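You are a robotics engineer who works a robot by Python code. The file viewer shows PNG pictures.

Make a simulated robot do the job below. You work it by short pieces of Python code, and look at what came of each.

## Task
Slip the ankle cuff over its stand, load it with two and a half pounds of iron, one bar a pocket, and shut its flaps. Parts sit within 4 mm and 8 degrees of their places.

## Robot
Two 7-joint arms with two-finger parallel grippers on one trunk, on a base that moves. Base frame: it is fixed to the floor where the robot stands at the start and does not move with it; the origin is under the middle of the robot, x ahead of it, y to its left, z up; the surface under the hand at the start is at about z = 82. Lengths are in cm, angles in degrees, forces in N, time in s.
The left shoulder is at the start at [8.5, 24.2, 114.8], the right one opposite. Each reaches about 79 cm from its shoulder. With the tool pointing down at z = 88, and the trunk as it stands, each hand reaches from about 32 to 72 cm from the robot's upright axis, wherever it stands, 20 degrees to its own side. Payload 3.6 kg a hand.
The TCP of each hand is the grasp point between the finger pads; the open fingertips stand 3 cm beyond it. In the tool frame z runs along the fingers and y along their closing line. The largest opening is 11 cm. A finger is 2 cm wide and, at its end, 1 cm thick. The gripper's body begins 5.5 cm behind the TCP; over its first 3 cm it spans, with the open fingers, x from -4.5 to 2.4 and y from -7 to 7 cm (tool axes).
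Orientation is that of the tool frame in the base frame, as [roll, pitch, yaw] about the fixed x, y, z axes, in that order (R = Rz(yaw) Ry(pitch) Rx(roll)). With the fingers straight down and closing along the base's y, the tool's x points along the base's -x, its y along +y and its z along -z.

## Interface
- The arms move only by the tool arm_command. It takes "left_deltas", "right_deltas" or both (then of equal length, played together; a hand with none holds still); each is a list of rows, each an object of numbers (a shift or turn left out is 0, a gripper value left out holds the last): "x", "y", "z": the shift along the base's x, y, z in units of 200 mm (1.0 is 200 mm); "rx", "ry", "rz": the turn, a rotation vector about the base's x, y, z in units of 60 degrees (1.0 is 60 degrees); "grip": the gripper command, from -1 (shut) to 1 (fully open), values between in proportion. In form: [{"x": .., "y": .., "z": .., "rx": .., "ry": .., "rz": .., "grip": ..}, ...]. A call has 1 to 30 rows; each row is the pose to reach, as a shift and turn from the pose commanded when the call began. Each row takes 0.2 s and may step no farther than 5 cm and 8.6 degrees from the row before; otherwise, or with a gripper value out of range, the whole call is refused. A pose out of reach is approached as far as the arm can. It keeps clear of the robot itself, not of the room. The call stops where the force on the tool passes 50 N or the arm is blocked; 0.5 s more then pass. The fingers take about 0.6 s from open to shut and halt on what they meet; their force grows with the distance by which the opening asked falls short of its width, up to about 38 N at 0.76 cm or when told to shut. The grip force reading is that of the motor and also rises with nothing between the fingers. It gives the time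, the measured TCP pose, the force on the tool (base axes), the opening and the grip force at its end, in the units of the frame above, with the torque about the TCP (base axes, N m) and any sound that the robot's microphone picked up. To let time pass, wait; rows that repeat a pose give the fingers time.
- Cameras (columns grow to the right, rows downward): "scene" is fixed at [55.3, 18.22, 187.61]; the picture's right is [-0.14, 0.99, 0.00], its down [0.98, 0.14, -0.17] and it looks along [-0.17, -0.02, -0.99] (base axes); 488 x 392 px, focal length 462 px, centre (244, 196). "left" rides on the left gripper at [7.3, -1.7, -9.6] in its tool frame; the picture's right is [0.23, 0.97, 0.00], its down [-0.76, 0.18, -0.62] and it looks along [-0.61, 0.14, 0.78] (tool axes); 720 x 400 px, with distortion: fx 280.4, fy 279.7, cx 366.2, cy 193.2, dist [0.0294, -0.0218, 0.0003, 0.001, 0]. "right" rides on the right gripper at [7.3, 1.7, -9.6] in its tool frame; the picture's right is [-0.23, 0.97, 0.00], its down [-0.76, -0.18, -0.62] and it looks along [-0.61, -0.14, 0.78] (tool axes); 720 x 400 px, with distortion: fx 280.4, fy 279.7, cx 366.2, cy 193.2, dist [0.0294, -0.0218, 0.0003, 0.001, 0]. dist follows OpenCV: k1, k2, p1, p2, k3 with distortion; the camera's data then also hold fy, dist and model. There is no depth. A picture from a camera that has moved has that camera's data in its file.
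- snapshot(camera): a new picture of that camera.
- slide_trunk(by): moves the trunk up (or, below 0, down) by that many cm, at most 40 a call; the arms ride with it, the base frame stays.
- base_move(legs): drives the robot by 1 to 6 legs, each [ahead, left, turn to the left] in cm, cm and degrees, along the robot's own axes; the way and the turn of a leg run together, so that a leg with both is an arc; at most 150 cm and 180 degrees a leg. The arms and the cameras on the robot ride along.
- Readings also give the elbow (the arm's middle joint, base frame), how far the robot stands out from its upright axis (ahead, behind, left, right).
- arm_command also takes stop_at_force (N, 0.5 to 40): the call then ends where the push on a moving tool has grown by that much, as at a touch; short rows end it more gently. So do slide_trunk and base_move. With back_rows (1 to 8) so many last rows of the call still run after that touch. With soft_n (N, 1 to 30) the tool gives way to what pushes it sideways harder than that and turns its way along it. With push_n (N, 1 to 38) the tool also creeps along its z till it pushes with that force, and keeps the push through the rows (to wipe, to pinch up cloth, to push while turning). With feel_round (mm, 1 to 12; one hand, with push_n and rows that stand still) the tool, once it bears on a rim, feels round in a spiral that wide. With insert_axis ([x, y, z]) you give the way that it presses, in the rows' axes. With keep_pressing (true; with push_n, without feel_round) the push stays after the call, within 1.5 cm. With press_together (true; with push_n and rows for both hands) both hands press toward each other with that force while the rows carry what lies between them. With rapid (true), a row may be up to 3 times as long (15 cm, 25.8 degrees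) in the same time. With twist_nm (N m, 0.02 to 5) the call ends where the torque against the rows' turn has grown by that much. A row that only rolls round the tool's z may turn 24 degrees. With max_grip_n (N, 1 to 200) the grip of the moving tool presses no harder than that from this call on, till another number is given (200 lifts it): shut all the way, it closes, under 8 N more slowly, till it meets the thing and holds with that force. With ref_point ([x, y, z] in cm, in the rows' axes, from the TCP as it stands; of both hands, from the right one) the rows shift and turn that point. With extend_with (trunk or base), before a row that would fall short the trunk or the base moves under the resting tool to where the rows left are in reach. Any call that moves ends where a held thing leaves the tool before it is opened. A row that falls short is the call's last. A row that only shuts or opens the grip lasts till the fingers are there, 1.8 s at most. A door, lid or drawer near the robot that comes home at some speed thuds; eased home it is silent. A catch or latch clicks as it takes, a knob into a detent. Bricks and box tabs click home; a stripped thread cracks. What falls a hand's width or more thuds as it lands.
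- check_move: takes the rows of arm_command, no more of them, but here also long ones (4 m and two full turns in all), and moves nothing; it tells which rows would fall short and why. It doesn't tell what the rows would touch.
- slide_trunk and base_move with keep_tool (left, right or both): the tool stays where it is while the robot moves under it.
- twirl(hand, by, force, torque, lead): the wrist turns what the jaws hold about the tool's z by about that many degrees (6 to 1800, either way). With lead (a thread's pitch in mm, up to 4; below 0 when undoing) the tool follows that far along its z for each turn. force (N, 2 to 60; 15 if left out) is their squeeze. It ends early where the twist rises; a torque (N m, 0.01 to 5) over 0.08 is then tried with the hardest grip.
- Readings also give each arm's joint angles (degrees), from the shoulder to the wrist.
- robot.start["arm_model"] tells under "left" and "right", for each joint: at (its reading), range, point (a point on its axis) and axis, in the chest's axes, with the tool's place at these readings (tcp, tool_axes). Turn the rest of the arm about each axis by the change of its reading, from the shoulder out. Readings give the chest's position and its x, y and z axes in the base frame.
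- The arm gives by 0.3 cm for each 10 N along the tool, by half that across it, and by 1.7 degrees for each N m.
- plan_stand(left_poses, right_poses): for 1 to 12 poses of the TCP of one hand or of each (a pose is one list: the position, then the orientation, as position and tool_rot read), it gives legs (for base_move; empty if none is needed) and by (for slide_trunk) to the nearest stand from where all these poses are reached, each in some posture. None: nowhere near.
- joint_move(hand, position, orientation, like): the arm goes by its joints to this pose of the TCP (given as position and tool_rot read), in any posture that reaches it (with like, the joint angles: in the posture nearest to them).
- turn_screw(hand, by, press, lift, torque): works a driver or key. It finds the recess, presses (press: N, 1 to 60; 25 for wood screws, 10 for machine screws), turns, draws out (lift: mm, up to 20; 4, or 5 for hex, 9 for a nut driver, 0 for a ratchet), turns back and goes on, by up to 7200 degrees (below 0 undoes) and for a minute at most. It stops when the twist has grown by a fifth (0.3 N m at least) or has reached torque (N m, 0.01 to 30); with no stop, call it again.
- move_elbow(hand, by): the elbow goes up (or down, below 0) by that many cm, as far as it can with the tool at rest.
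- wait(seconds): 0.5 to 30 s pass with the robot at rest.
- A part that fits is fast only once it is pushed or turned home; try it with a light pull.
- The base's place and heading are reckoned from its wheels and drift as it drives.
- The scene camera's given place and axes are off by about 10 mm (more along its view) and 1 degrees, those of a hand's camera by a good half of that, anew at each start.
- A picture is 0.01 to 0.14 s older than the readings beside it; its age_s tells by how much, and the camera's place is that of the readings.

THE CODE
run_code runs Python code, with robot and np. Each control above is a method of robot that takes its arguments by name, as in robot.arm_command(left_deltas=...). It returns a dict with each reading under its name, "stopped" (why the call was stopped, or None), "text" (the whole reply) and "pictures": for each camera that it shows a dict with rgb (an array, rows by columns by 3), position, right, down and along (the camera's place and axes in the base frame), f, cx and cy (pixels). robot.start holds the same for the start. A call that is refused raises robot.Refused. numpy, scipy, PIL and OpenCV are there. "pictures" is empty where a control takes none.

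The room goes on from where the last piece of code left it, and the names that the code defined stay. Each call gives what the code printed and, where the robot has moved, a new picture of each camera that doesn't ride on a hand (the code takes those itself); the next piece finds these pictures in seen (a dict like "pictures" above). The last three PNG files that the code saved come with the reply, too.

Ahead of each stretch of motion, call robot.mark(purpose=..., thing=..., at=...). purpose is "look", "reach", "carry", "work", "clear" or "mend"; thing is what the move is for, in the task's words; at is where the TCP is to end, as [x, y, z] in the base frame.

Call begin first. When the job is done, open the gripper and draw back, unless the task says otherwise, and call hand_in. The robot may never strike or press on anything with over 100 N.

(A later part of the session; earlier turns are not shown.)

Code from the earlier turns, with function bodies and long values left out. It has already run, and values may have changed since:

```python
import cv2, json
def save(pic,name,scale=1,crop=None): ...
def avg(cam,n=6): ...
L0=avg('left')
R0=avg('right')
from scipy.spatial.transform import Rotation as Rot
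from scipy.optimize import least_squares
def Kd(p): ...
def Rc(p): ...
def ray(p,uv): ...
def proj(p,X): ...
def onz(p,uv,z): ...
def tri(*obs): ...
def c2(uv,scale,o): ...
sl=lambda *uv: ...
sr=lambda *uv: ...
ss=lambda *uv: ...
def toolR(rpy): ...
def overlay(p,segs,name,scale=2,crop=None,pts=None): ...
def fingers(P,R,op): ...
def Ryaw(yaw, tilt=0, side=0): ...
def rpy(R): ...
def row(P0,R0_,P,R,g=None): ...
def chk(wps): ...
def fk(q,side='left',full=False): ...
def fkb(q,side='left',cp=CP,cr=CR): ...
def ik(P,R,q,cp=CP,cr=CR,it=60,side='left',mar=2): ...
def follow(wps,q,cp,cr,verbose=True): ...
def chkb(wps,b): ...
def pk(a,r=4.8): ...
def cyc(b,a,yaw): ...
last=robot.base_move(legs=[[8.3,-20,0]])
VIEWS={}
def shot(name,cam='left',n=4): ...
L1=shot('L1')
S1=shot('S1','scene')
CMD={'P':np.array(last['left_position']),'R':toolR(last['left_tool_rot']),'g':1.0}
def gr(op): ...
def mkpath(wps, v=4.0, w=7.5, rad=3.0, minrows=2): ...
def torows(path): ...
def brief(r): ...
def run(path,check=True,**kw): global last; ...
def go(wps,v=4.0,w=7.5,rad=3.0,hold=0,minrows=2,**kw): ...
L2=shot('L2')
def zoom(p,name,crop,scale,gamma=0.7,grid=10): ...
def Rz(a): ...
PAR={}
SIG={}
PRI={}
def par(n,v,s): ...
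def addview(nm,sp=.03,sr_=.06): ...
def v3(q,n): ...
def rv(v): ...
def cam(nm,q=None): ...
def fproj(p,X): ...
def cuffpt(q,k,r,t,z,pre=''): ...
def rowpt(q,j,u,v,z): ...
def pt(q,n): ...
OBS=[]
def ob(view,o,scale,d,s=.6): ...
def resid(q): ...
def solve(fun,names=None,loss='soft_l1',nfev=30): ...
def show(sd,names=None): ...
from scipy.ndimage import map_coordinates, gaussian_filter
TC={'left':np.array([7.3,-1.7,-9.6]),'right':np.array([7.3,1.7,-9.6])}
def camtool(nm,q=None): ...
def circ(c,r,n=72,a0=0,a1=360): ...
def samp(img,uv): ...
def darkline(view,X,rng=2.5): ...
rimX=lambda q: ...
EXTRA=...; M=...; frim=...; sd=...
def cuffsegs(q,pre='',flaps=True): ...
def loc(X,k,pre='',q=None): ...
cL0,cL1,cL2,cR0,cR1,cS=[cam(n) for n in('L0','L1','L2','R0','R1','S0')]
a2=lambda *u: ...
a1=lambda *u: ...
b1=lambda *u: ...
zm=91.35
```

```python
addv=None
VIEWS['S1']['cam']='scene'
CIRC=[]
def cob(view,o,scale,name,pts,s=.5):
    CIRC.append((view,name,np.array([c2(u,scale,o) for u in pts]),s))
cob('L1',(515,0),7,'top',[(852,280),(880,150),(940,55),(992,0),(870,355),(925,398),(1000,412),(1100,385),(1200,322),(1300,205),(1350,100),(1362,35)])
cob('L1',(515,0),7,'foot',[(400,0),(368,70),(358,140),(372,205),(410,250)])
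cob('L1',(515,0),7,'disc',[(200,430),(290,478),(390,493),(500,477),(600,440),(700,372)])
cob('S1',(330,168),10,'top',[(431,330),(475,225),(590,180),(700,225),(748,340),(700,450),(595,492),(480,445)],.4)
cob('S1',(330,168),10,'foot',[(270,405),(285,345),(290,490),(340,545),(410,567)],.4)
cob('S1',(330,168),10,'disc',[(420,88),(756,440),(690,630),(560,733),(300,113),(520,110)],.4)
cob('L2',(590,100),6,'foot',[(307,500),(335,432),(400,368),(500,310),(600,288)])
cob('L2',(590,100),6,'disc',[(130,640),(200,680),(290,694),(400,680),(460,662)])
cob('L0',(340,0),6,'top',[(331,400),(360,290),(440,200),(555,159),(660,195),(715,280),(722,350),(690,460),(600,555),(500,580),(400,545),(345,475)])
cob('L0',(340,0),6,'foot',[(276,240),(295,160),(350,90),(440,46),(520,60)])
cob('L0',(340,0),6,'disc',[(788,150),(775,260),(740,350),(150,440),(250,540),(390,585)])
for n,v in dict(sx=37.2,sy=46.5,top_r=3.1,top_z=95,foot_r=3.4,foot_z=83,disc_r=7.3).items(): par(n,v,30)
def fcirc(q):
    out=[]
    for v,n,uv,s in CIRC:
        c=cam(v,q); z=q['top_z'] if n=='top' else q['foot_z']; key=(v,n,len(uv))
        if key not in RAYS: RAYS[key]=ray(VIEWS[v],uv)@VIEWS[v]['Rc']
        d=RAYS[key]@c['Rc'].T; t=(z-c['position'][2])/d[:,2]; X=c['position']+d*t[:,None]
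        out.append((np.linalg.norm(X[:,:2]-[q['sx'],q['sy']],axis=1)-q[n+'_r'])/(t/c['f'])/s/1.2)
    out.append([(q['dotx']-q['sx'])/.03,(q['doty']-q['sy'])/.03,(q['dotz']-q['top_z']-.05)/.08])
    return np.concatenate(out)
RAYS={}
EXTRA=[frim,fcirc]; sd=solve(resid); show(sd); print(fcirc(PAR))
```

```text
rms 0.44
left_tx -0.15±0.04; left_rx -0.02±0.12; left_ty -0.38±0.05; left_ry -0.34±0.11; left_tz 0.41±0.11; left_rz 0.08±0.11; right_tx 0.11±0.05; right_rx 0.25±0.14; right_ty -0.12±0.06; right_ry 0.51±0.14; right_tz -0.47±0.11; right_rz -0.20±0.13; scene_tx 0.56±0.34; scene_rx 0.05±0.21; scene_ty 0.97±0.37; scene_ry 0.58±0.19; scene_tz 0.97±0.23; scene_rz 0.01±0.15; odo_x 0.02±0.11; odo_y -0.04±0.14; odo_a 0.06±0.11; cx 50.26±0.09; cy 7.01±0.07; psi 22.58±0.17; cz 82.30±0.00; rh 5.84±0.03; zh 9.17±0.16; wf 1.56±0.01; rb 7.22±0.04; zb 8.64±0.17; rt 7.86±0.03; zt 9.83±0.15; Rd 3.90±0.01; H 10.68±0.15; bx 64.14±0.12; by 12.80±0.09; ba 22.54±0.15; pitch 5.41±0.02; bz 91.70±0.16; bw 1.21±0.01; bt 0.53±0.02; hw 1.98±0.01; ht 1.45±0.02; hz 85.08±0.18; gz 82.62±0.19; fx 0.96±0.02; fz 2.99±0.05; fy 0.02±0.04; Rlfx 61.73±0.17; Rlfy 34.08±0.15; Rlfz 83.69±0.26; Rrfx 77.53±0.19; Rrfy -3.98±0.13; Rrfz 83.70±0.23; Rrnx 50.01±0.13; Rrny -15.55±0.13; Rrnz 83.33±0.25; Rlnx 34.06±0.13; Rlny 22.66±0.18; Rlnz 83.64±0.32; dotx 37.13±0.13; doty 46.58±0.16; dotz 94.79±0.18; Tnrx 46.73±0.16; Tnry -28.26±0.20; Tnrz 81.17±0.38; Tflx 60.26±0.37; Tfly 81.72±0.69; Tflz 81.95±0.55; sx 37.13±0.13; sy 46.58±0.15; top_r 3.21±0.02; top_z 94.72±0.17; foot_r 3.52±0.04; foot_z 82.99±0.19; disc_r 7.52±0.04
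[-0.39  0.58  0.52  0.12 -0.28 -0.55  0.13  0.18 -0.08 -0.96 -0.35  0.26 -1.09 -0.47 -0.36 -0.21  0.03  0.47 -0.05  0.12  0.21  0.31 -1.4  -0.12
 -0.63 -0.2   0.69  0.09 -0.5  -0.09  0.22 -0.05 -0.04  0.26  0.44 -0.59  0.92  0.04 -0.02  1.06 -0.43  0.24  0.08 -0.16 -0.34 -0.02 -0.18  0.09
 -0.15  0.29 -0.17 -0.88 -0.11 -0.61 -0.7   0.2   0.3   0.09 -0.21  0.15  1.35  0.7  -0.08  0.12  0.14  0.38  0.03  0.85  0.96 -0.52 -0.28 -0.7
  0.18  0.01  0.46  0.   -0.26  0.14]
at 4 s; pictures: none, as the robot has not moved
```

```python
def measP(p): # TCP from both readings
    return (p['P']+p['position']-p['R']@TC[p['cam']])/2
CMD['P']=measP(L2); CMD['R']=Ryaw(22.45); print(CMD)
cx,cy=PAR['cx'],PAR['cy']; YAW=22.56
robot.mark(purpose='reach',thing='ankle cuff',at=[cx,cy,94.85])
go([((cx,cy,99),Ryaw(YAW),gr(10.2)),((cx,cy,94.85),Ryaw(YAW),gr(10.2))],v=2.5,rad=2)
L3=shot('L3'); addview('L3',.08,.1); print(measP(L3))
overlay(cam('L3'),cuffsegs(PAR),'a.png',3,(130,0,600,320))
```

```text
{'P': array([ 48.91,   7.77, 103.97]), 'R': array([[-0.92, -0.38,  0.  ],
       [-0.38,  0.92,  0.  ],
       [ 0.  ,  0.  , -1.  ]]), 'g': 1.0}
t 6.2 P [50.34, 6.88, 94.81] rot [-180.0, 0.1, -157.5] F [-0.5, 0.1, 1.3] T [-0.01, 0.02, 0.0] op 10.17 gf 0.0 q [-32.8, 133.9, 28.2, 123.1, 123.6, -64.5, 95.1] chest [14.39, -20.57, 115.29] stopped None
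   >> left joints allow a turn about the tool's z of: [280.0, -90.0]
[50.29  6.92 94.84]
at 6 s; pictures: scene, a.png
```

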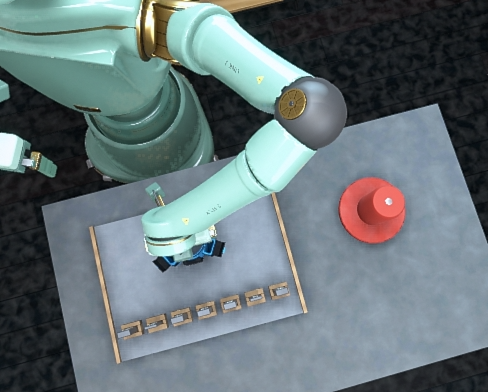

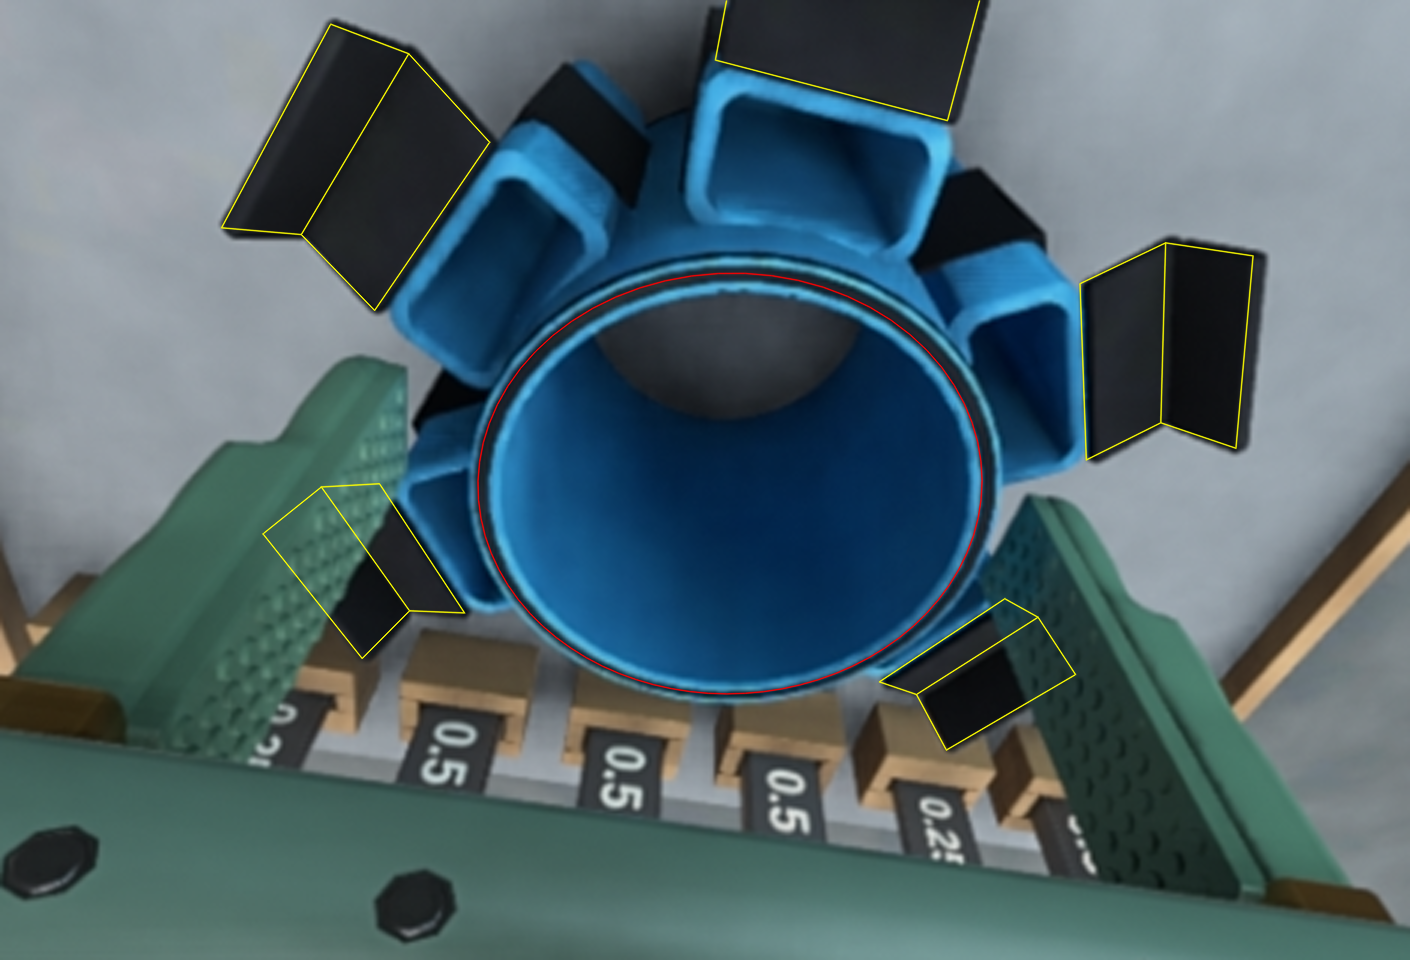

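```python
def grip(g,n=3,**kw):
    p=np.r_[CMD['P'],0,0,0,g]; return run([p]*n,check=False,**kw)
grip(-1,1,max_grip_n=25)
L4=shot('L4'); addview('L4',.08,.1)
ob('L3',(130,0),3,{'k3T-':(332,19),'k3T+':(221,229),'k3B+':(302,236),'k3H+':(376,311),'k3H-':(492,142),'k1H+':(1082,283),'k1H-':(1089,461),'k1B+':(1168,241),'k1B-':(1164,424),'k1T+':(1262,253),'k1T-':(1243,450),'k0H-':(882,682),'k0B-':(919,695),'k0T-':(949,751),'k4H+':(466,613),'k4B+':(411,612),'k4T+':(363,659)},1.2)
ob('L3',(130,0),3,{'j2gf-':(421,631),'j2gf+':(539,645),'j2hb+':(520,755),'j3hb-':(564,760),'j3hb+':(680,775),'j4hb-':(715,779),'j5gf-':(874,704),'j5hb-':(859,803),'j1hb+':(355,734)},.9)
M['L3']=darkline('L3',rimX(PAR),3)
sd=solve(resid); show(sd)
zoom(L4,'a.png',(180,0,580,260),4,.7)
```

```text
t 7.6 P [50.32, 6.9, 94.89] rot [179.9, 0.0, -157.6] F [0.1, -0.1, 0.3] T [0.03, -0.02, 0.0] op 7.8 gf 22.7 q [-32.8, 134.0, 28.3, 122.8, 124.0, -64.7, 94.8] chest [14.4, -20.57, 115.28] stopped None
   >> left joints allow a turn about the tool's z of: [280.0, -90.0]
rms 0.55
left_tx -0.13±0.03; left_rx -0.05±0.10; left_ty -0.39±0.05; left_ry -0.42±0.10; left_tz 0.41±0.11; left_rz 0.03±0.11; right_tx 0.12±0.05; right_rx 0.24±0.13; right_ty -0.12±0.05; right_ry 0.48±0.14; right_tz -0.49±0.11; right_rz -0.20±0.13; scene_tx 0.60±0.34; scene_rx 0.04±0.21; scene_ty 0.95±0.37; scene_ry 0.55±0.19; scene_tz 1.00±0.22; scene_rz 0.01±0.15; odo_x 0.03±0.10; odo_y -0.05±0.13; odo_a 0.07±0.11; cx 50.24±0.08; cy 7.01±0.06; psi 22.60±0.15; cz 82.30±0.00; rh 5.83±0.02; zh 9.21±0.14; wf 1.56±0.01; rb 7.20±0.03; zb 8.68±0.14; rt 7.87±0.03; zt 9.88±0.14; Rd 3.90±0.01; H 10.72±0.13; bx 64.12±0.10; by 12.79±0.08; ba 22.57±0.15; pitch 5.41±0.02; bz 91.74±0.14; bw 1.21±0.01; bt 0.53±0.02; hw 1.98±0.01; ht 1.45±0.02; hz 85.12±0.16;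 gz 82.67±0.16; fx 0.96±0.02; fz 2.99±0.05; fy 0.02±0.04; Rlfx 61.71±0.16; Rlfy 34.05±0.14; Rlfz 83.72±0.24; Rrfx 77.50±0.18; Rrfy -3.99±0.12; Rrfz 83.76±0.21; Rrnx 50.00±0.12; Rrny -15.55±0.12; Rrnz 83.39±0.23; Rlnx 34.06±0.13; Rlny 22.64±0.17; Rlnz 83.66±0.31; dotx 37.13±0.12; doty 46.55±0.14; dotz 94.79±0.17; Tnrx 46.72±0.15; Tnry -28.26±0.19; Tnrz 81.22±0.37; Tflx 60.25±0.36; Tfly 81.67±0.67; Tflz 81.93±0.54; sx 37.13±0.12; sy 46.56±0.14; top_r 3.20±0.02; top_z 94.73±0.16; foot_r 3.52±0.04; foot_z 82.99±0.17; disc_r 7.52±0.04
at 8 s; pictures: scene, a.png
```

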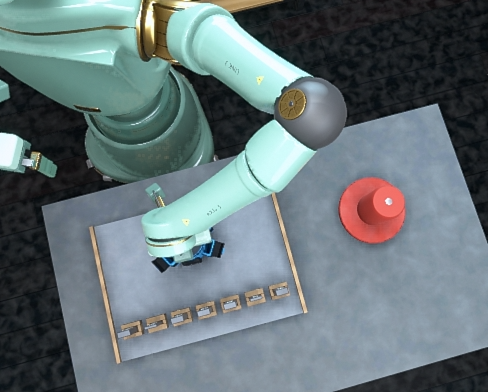

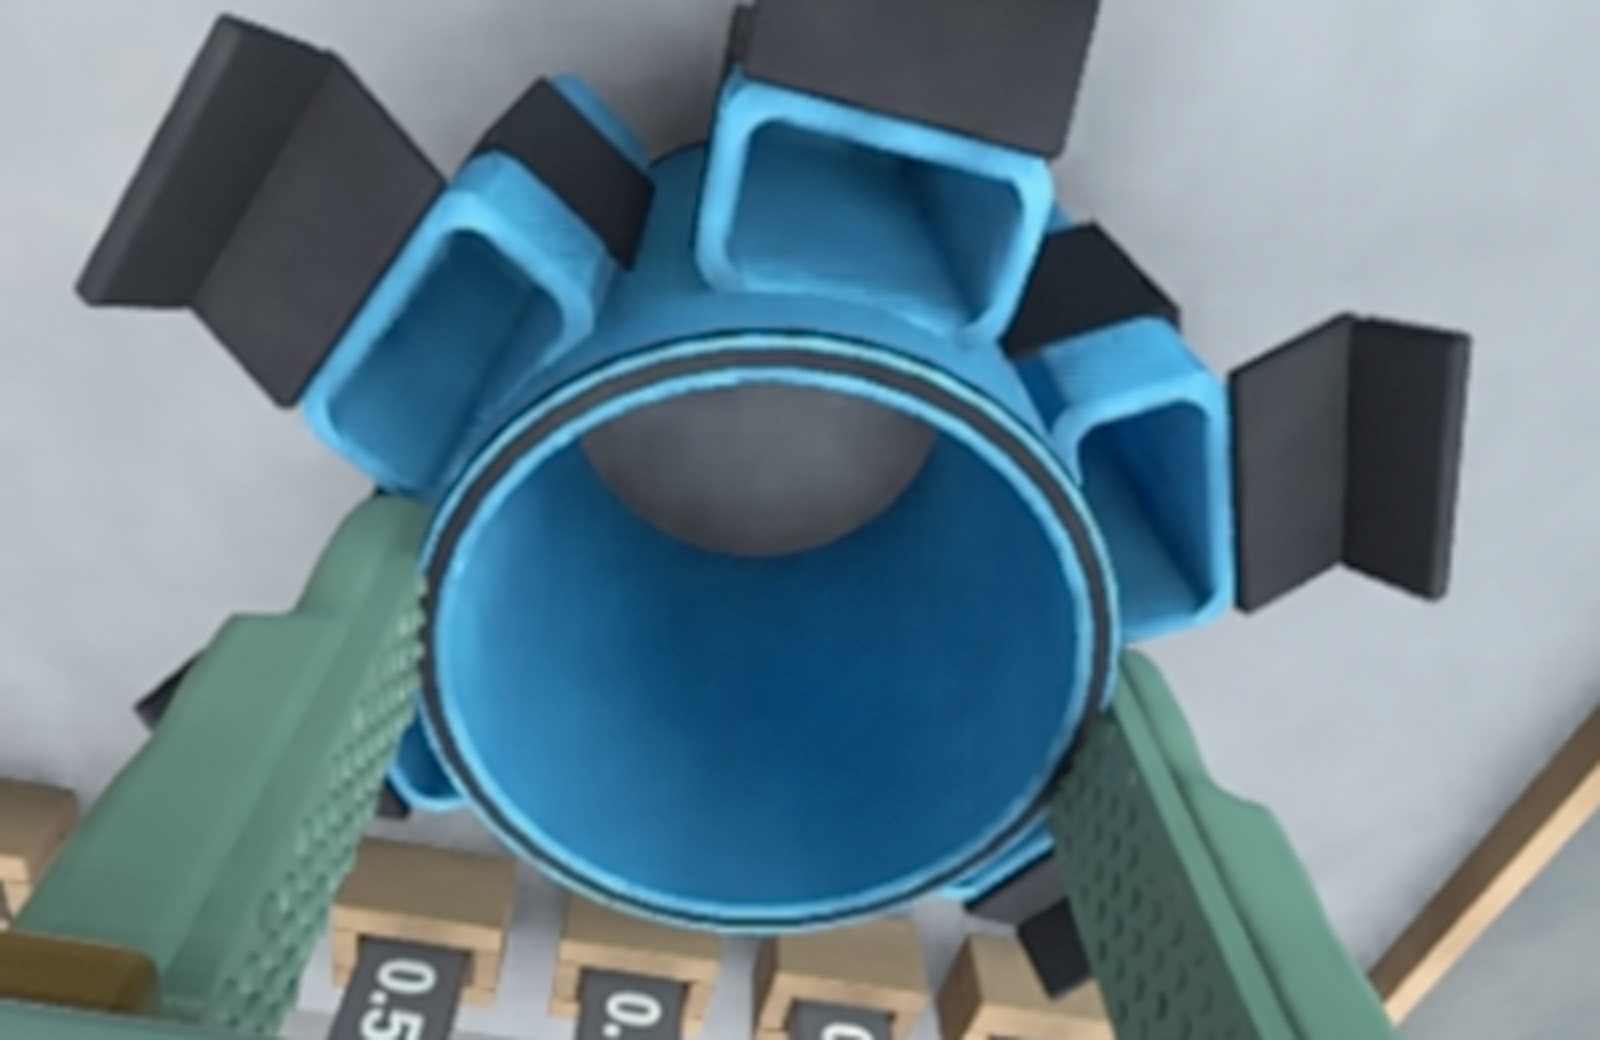

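```python
sx,sy=PAR['sx'],PAR['sy']
robot.mark(purpose='carry',thing='ankle cuff',at=[sx,sy,95.2])
c0=CMD['P'].copy(); d=np.array([sx,sy,0])-np.array([c0[0],c0[1],0])
go([((c0[0],c0[1],100),Ryaw(YAW)),((c0[0]+.5*d[0],c0[1]+.5*d[1],109.5),Ryaw(YAW)),((sx,sy,109.3),Ryaw(YAW)),((sx,sy,108.4),Ryaw(YAW))],v=3.2,rad=[4,8,.8])
L5=shot('L5'); addview('L5',.08,.1); S5=shot('S5','scene'); print(measP(L5))
def postsegs(q): return [(circ((q['sx'],q['sy'],q['top_z']),q['top_r']),(0,255,0)),(circ((q['sx'],q['sy'],q['foot_z']),q['disc_r']),(0,255,0)),(circ((q['sx'],q['sy'],q['top_z']),.7),(0,255,0))]
overlay(cam('L5'),postsegs(PAR),'a.png',3,(130,0,600,320)); save(L5,'b.png',2)
```

```text
t 10.5 P [41.87, 31.74, 109.53] rot [-179.5, 0.4, -158.0] F [0.8, -0.1, -0.6] T [-0.03, 0.01, -0.01] op 5.45 gf 0.1 q [44.5, 112.7, -25.6, 107.3, 149.3, -114.6, 67.0] chest [14.62, -20.7, 115.21] stopped stopped in row 13 (left hand): the held thing left the tool; the commanded pose is now the measured one
   >> left joints allow a turn about the tool's z of: [270.0, -140.0]
   >> stopped in row 13 (left hand): the held thing left the tool; the commanded pose is now the measured one
[ 41.89  31.84 109.57]
at 12 s; pictures: scene, a.png, b.png
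```

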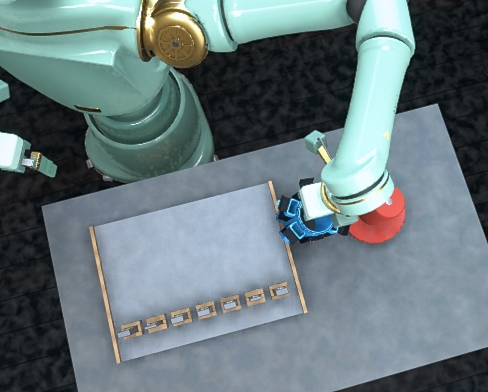

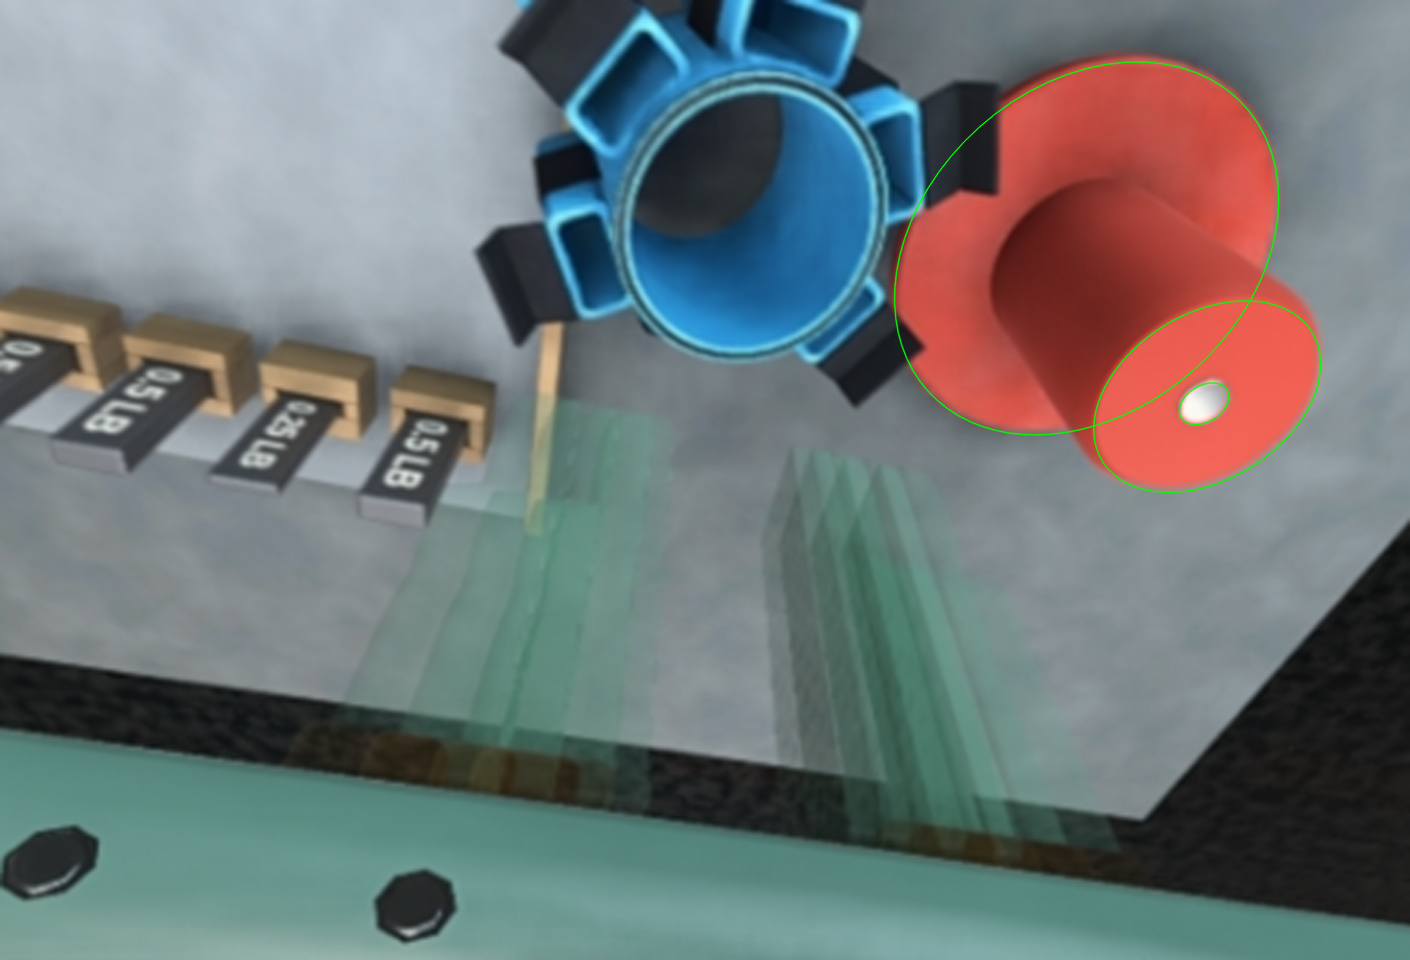

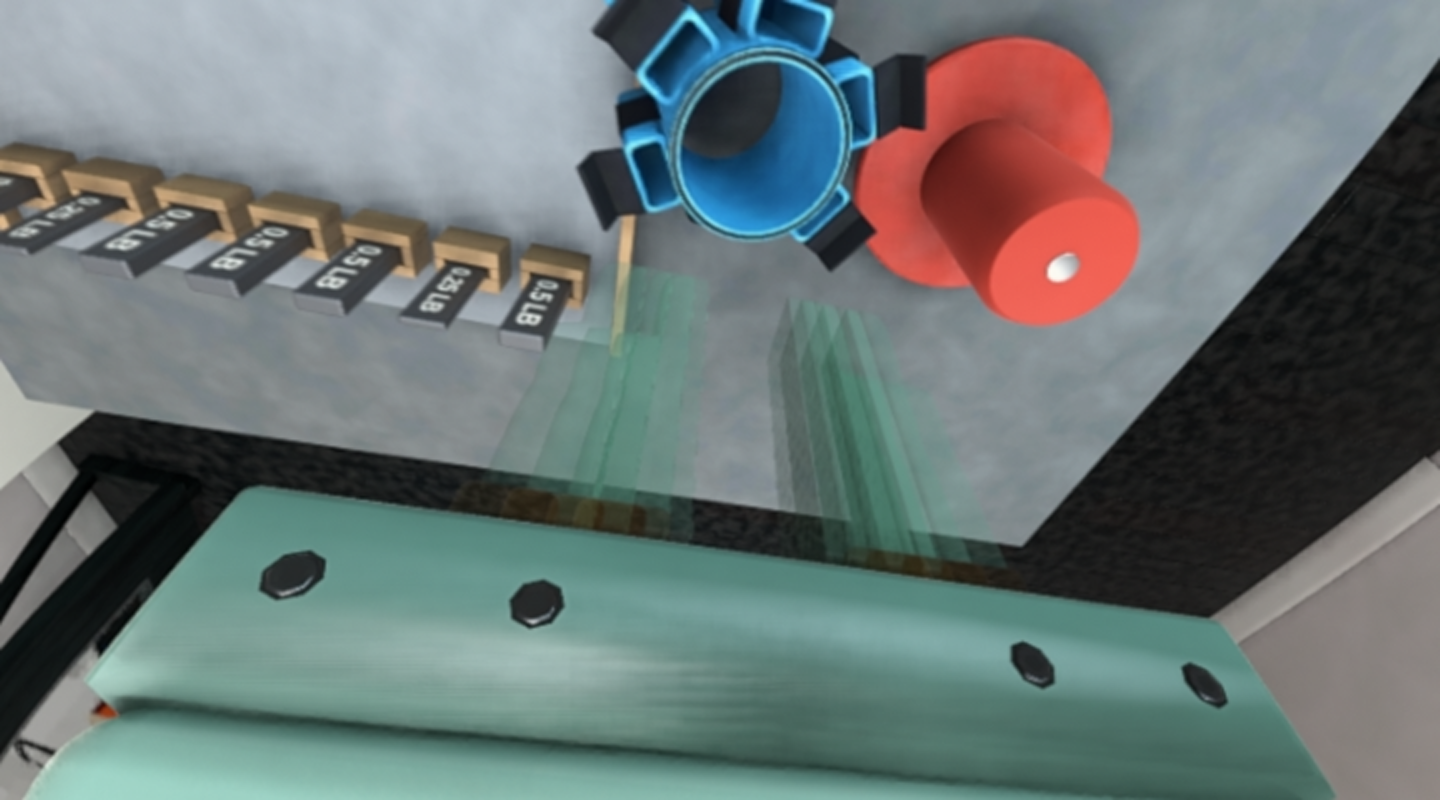

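```python
print(last['text'])
L5=shot('L5'); S5=shot('S5','scene'); R5=shot('R5','right')
zoom(L5,'a.png',(275,0,480,150),7,.6); zoom(S5,'b.png',(260,165,370,265),10,.7); save(R5,'c.png',2)
```

```text
clock: 10.5
left_position: [41.87, 31.74, 109.53]
left_tool_rot: [-179.5, 0.4, -158.0]
left_contact_force: [0.8, -0.1, -0.6]
left_torque: [-0.03, 0.01, -0.01]
left_opening: 5.45
left_gripper_force: 0.1
left_joint angles: [44.5, 112.7, -25.6, 107.3, 149.3, -114.6, 67.0]
left_elbow: [12.89, 32.67, 125.5]
right_position: [42.88, -21.25, 112.39]
right_tool_rot: [179.9, -0.1, 179.5]
right_contact_force: [0.4, -0.1, -0.3]
right_torque: [0.03, -0.02, -0.02]
right_opening: 10.98
right_gripper_force: 0.1
right_joint angles: [128.2, 14.7, -85.7, 110.2, -96.8, 110.9, -119.2]
right_elbow: [43.39, -49.9, 129.57]
left joints allow a turn about the tool's z of: [270.0, -140.0]
trunk travel left (down, up): [-26.5, 49.8]
robot x, y, heading: [8.16, -20.94, -0.4]
stands out: [43.1, 31.4, 60.6, 34.8]
chest position: [14.62, -20.7, 115.21]
chest axes: [[0.9834, -0.0077, -0.1813], [0.008, 1.0, 0.001], [0.1812, -0.0024, 0.9834]]
stopped in row 13 (left hand): the held thing left the tool; the commanded pose is now the measured one
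at 12 s; pictures: a.png, b.png, c.png
```

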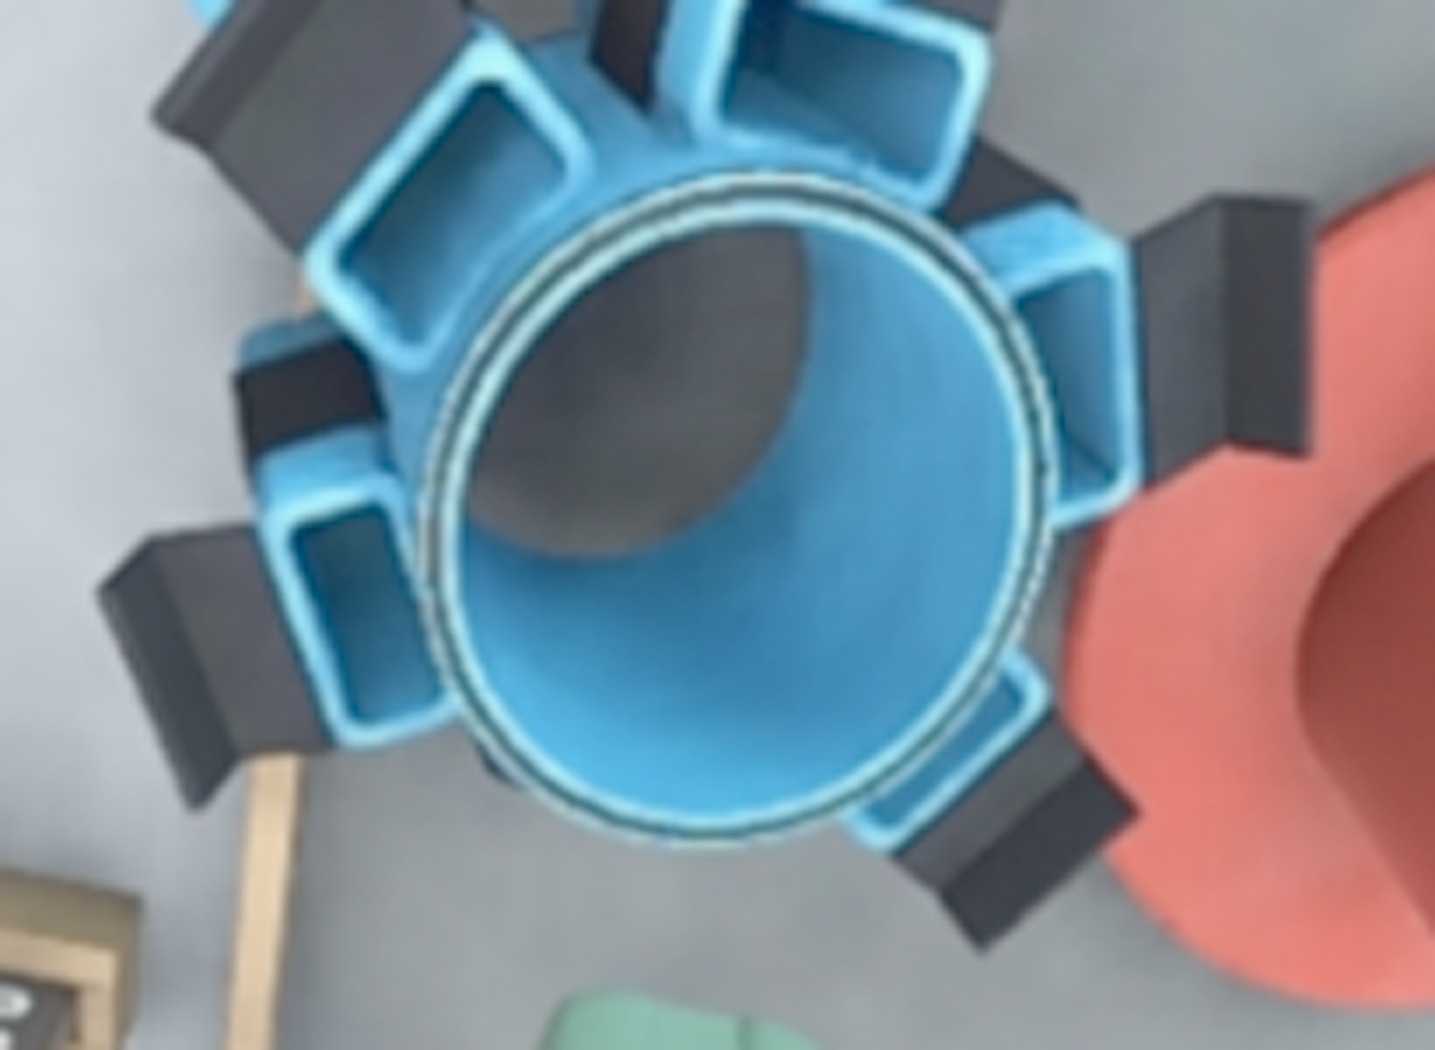

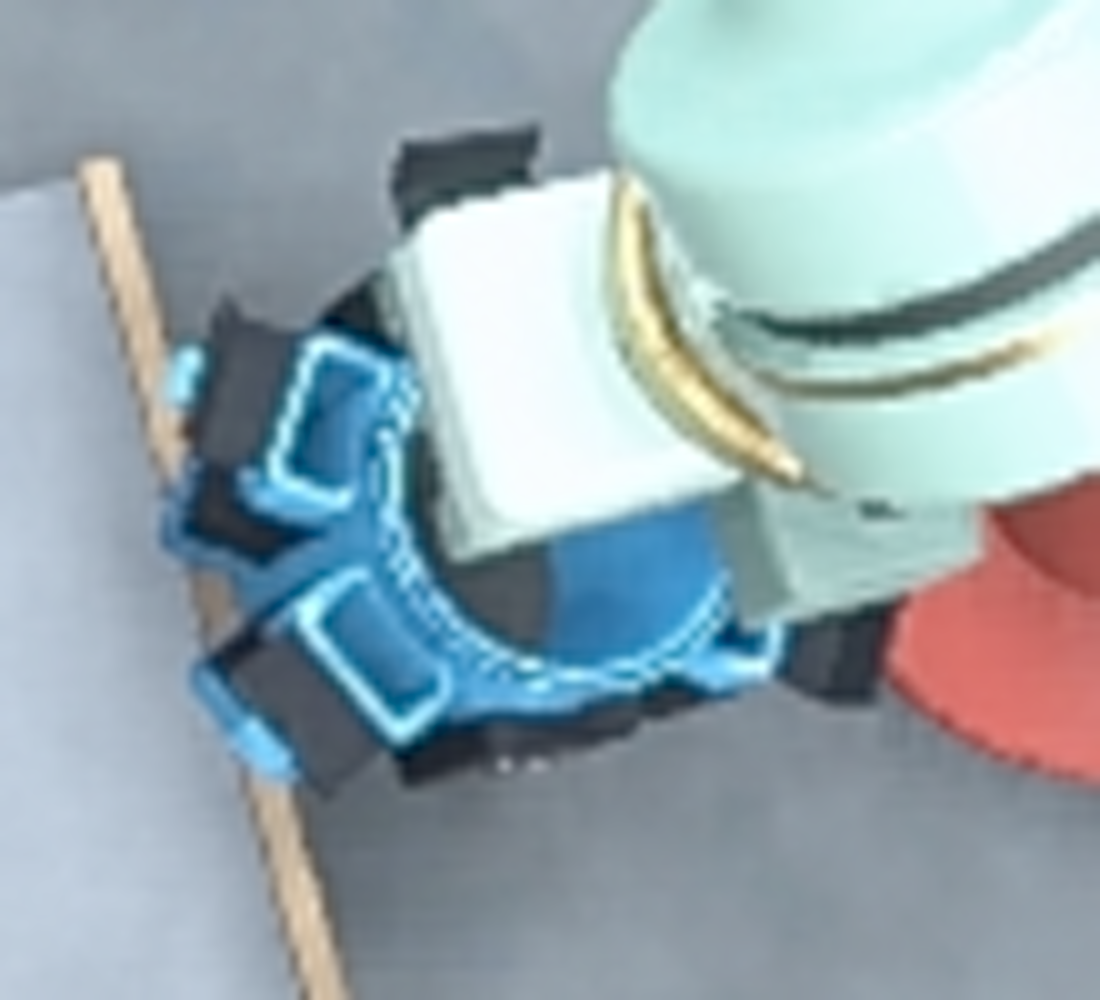

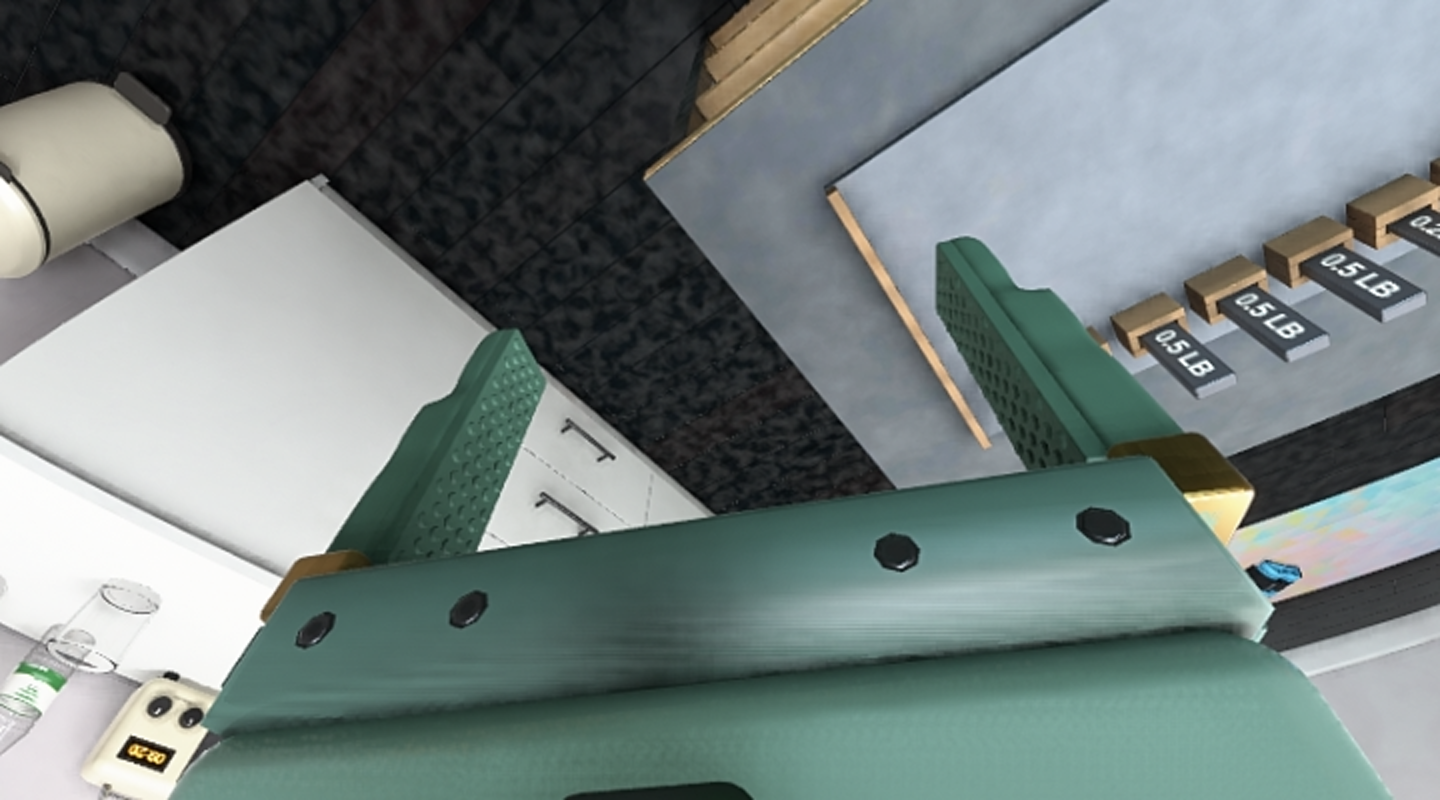

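```python
def cuffR(q,pre): return rv([q.get(pre+'tx',0),q.get(pre+'ty',0),0])@rv([0,0,q[pre+'psi']])
def cuffpt(q,k,r,t,z,pre=''):
    a=np.radians(60*(k+1)); l=np.array([r*np.cos(a)-t*np.sin(a),r*np.sin(a)+t*np.cos(a),z])
    return np.array([q[pre+'cx'],q[pre+'cy'],q[pre+'cz']])+cuffR(q,pre)@l
def cuffcirc(q,r,z,pre='',n=60):
    return np.array([q[pre+'cx'],q[pre+'cy'],q[pre+'cz']])+circ((0,0,z),r,n,0,360-360/n)@cuffR(q,pre).T
_pt=pt
def pt(q,n):
    if ':' in n:
        pre,m=n.split(':'); k=int(m[1]);s=1 if m[3]=='+' else -1; l=m[2].lower(); return cuffpt(q,k,q['r'+l],s*q['wf'],q['z'+l],pre+'_')
    return _pt(q,n)
def newcuff(pre,x,y,z,psi,tx=0,ty=0,st_=30):
    for n,v,s in (('cx',x,30),('cy',y,30),('cz',z,30),('psi',psi,30),('tx',tx,st_),('ty',ty,st_)): par(pre+'_'+n,v,s)
newcuff('b',41.5,30.5,82.5,22,-8,-3)
ob('L5',(275,0),7,{'b:k3T+':(152,118),'b:k3B+':(203,153),'b:k3H+':(303,260),'b:k4T-':(97,592),'b:k4B-':(155,538),'b:k4H-':(253,525),'b:k4T+':(197,812),'b:k4B+':(243,762),'b:k4H+':(335,748),'b:k1H+':(1132,240),'b:k1H-':(1143,492),'b:k1B+':(1222,197),'b:k1B-':(1227,445),'b:k1T+':(1313,203),'b:k1T-':(1310,458),'b:k0H+':(1055,712),'b:k0H-':(888,853),'b:k0B-':(940,892),'b:k0T-':(982,953),'b:k0T+':(1140,812)},1)
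ob('S0',(260,165),10,{'b:k2T+':(400,145),'b:k2T-':(540,123),'b:k0T-':(877,705),'b:k3T-':(228,297)},.8)
ob('L5',(130,0),3,{'dot':(1204,402),'j6gf+':(496,382),'j6gf-':(406,366),'j6hb+':(484,461),'j5gf+':(375,356),'j5gf-':(279,340),'j5hb+':(361,440),'j4gf+':(250,331),'j4gf-':(156,313),'j4hb+':(234,416),'j3gf+':(120,304),'j3hb+':(101,389),'j6f-':(361,498),'j6b+':(426,525),'j4f-':(54,439),'j4b+':(127,472)},.7)
ob('L5',(0,0),2,{'Tfl':(1024,546)},.9)
cob('L5',(130,0),3,'top',[(1094,428),(1125,352),(1240,301),(1320,365),(1280,445),(1168,493)])
cob('L5',(130,0),3,'foot',[(991,288),(1020,215),(1100,178)])
cob('L5',(130,0),3,'disc',[(1279,200),(1035,435),(930,392)])
BOT=[('L5','b_',np.array([c2(u,7,(275,0)) for u in[(810,300),(780,430),(700,525),(600,558),(500,540)]])),('L2','',np.array([a2(*u) for u in[(487,440),(700,645),(560,585),(860,570),(905,480)]])),('L3','',np.array([c2(u,3,(130,0)) for u in [(600,345),(650,395),(725,419),(800,395),(850,345)]]))]
par('Ri',3.6,.1);par('zi',.45,1)
def fbot(q):
    out=[]
    for i,(v,pre,uv) in enumerate(BOT):
        c=cam(v,q); key=('bot',i)
        if key not in RAYS: RAYS[key]=ray(VIEWS[v],uv)@VIEWS[v]['Rc']
        R=cuffR(q,pre); o=R.T@(c['position']-np.array([q[pre+'cx'],q[pre+'cy'],q[pre+'cz']])); d=RAYS[key]@c['Rc'].T@R
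        t=(q['zi']-o[2])/d[:,2]; X=o+d*t[:,None]; out.append((np.linalg.norm(X[:,:2],axis=1)-q['Ri'])/(t/c['f'])/.6)
    return np.concatenate(out)
EXTRA=[frim,fcirc,fbot]
bn=[n for n in PAR if n.startswith('b_')]
sd=solve(resid,bn); show(sd)
RIM=[('L5','b_',darkline('L5',cuffcirc(PAR,PAR['Rd'],PAR['H'],'b_'),3))]
def frim2(q): return np.concatenate([(((fproj(cam(v,q),cuffcirc(q,q['Rd'],q['H'],pre))-m[0])*m[1]).sum(1)/.6)[m[2]] for v,pre,m in RIM])
EXTRA=[frim,fcirc,fbot,frim2]; sd=solve(resid); show(sd)
def cuffsegs(q,pre='',flaps=True):
    sg=[(cuffcirc(q,q['Rd'],q['H'],pre),(255,0,0)),(cuffcirc(q,q['Ri'],q['zi'],pre),(255,0,255))]
    for k in range(5):
        sg.append(([cuffpt(q,k,r,t,9.15,pre) for r,t in[(4.12,1.42),(5.52,1.42),(5.52,-1.42),(4.12,-1.42),(4.12,1.42)]],(0,255,0)))
        if flaps:
            for s in (1,-1): sg.append([cuffpt(q,k,q['r'+l],s*q['wf'],q['z'+l],pre) for l in 'hbt'])
            for l in 'hbt': sg.append([cuffpt(q,k,q['r'+l],s*q['wf'],q['z'+l],pre) for s in (1,-1)])
    return sg
overlay(cam('L5'),cuffsegs(PAR,'b_'),'a.png',7,(275,0,480,150)); overlay(cam('S5'),cuffsegs(PAR,'b_'),'b.png',10,(260,165,370,265))
print(cuffR(PAR,'b_'))
```

```text
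rms 0.61
b_cx 42.43±0.05; b_cy 30.61±0.05; b_cz 82.20±0.09; b_psi 18.44±0.17; b_tx -11.20±0.31; b_ty -5.14±0.33
rms 0.55
left_tx -0.13±0.03; left_rx -0.10±0.09; left_ty -0.40±0.04; left_ry -0.39±0.09; left_tz 0.40±0.11; left_rz 0.04±0.10; right_tx 0.12±0.04; right_rx 0.23±0.13; right_ty -0.13±0.05; right_ry 0.50±0.13; right_tz -0.49±0.11; right_rz -0.19±0.12; scene_tx 0.58±0.32; scene_rx 0.05±0.21; scene_ty 0.96±0.36; scene_ry 0.56±0.18; scene_tz 1.05±0.20; scene_rz 0.05±0.13; odo_x 0.03±0.10; odo_y -0.04±0.12; odo_a 0.03±0.10; cx 50.24±0.07; cy 6.99±0.05; psi 22.57±0.14; cz 82.30±0.00; rh 5.82±0.02; zh 9.24±0.13; wf 1.56±0.01; rb 7.19±0.03; zb 8.72±0.13; rt 7.86±0.02; zt 9.90±0.13; Rd 3.89±0.01; H 10.74±0.12; bx 64.10±0.09; by 12.76±0.07; ba 22.54±0.14; pitch 5.40±0.01; bz 91.78±0.13; bw 1.21±0.01; bt 0.52±0.01; hw 1.97±0.01; ht 1.45±0.02; hz 85.16±0.14; gz 82.72±0.15; fx 0.96±0.02; fz 2.99±0.05; fy 0.02±0.04; Rlfx 61.71±0.15; Rlfy 34.01±0.12; Rlfz 83.78±0.24; Rrfx 77.46±0.17; Rrfy -4.01±0.11; Rrfz 83.81±0.20; Rrnx 49.98±0.12; Rrny -15.54±0.12; Rrnz 83.42±0.22; Rlnx 34.07±0.12; Rlny 22.63±0.16; Rlnz 83.68±0.30; dotx 37.16±0.10; doty 46.51±0.12; dotz 94.83±0.15; Tnrx 46.69±0.15; Tnry -28.23±0.19; Tnrz 81.26±0.37; Tflx 60.23±0.34; Tfly 81.60±0.65; Tflz 81.98±0.50; sx 37.16±0.10; sy 46.52±0.12; top_r 3.20±0.02; top_z 94.79±0.15; foot_r 3.52±0.04; foot_z 83.05±0.16; disc_r 7.52±0.04; b_cx 42.43±0.09; b_cy 30.65±0.11; b_cz 82.22±0.07; b_psi 18.57±0.21; b_tx -11.07±0.25; b_ty -4.99±0.26; Ri 3.62±0.05; zi 0.45±0.20
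[[ 0.95 -0.31 -0.09]
 [ 0.32  0.93  0.19]
 [ 0.02 -0.21  0.98]]
at 12 s; pictures: a.png, b.png
```

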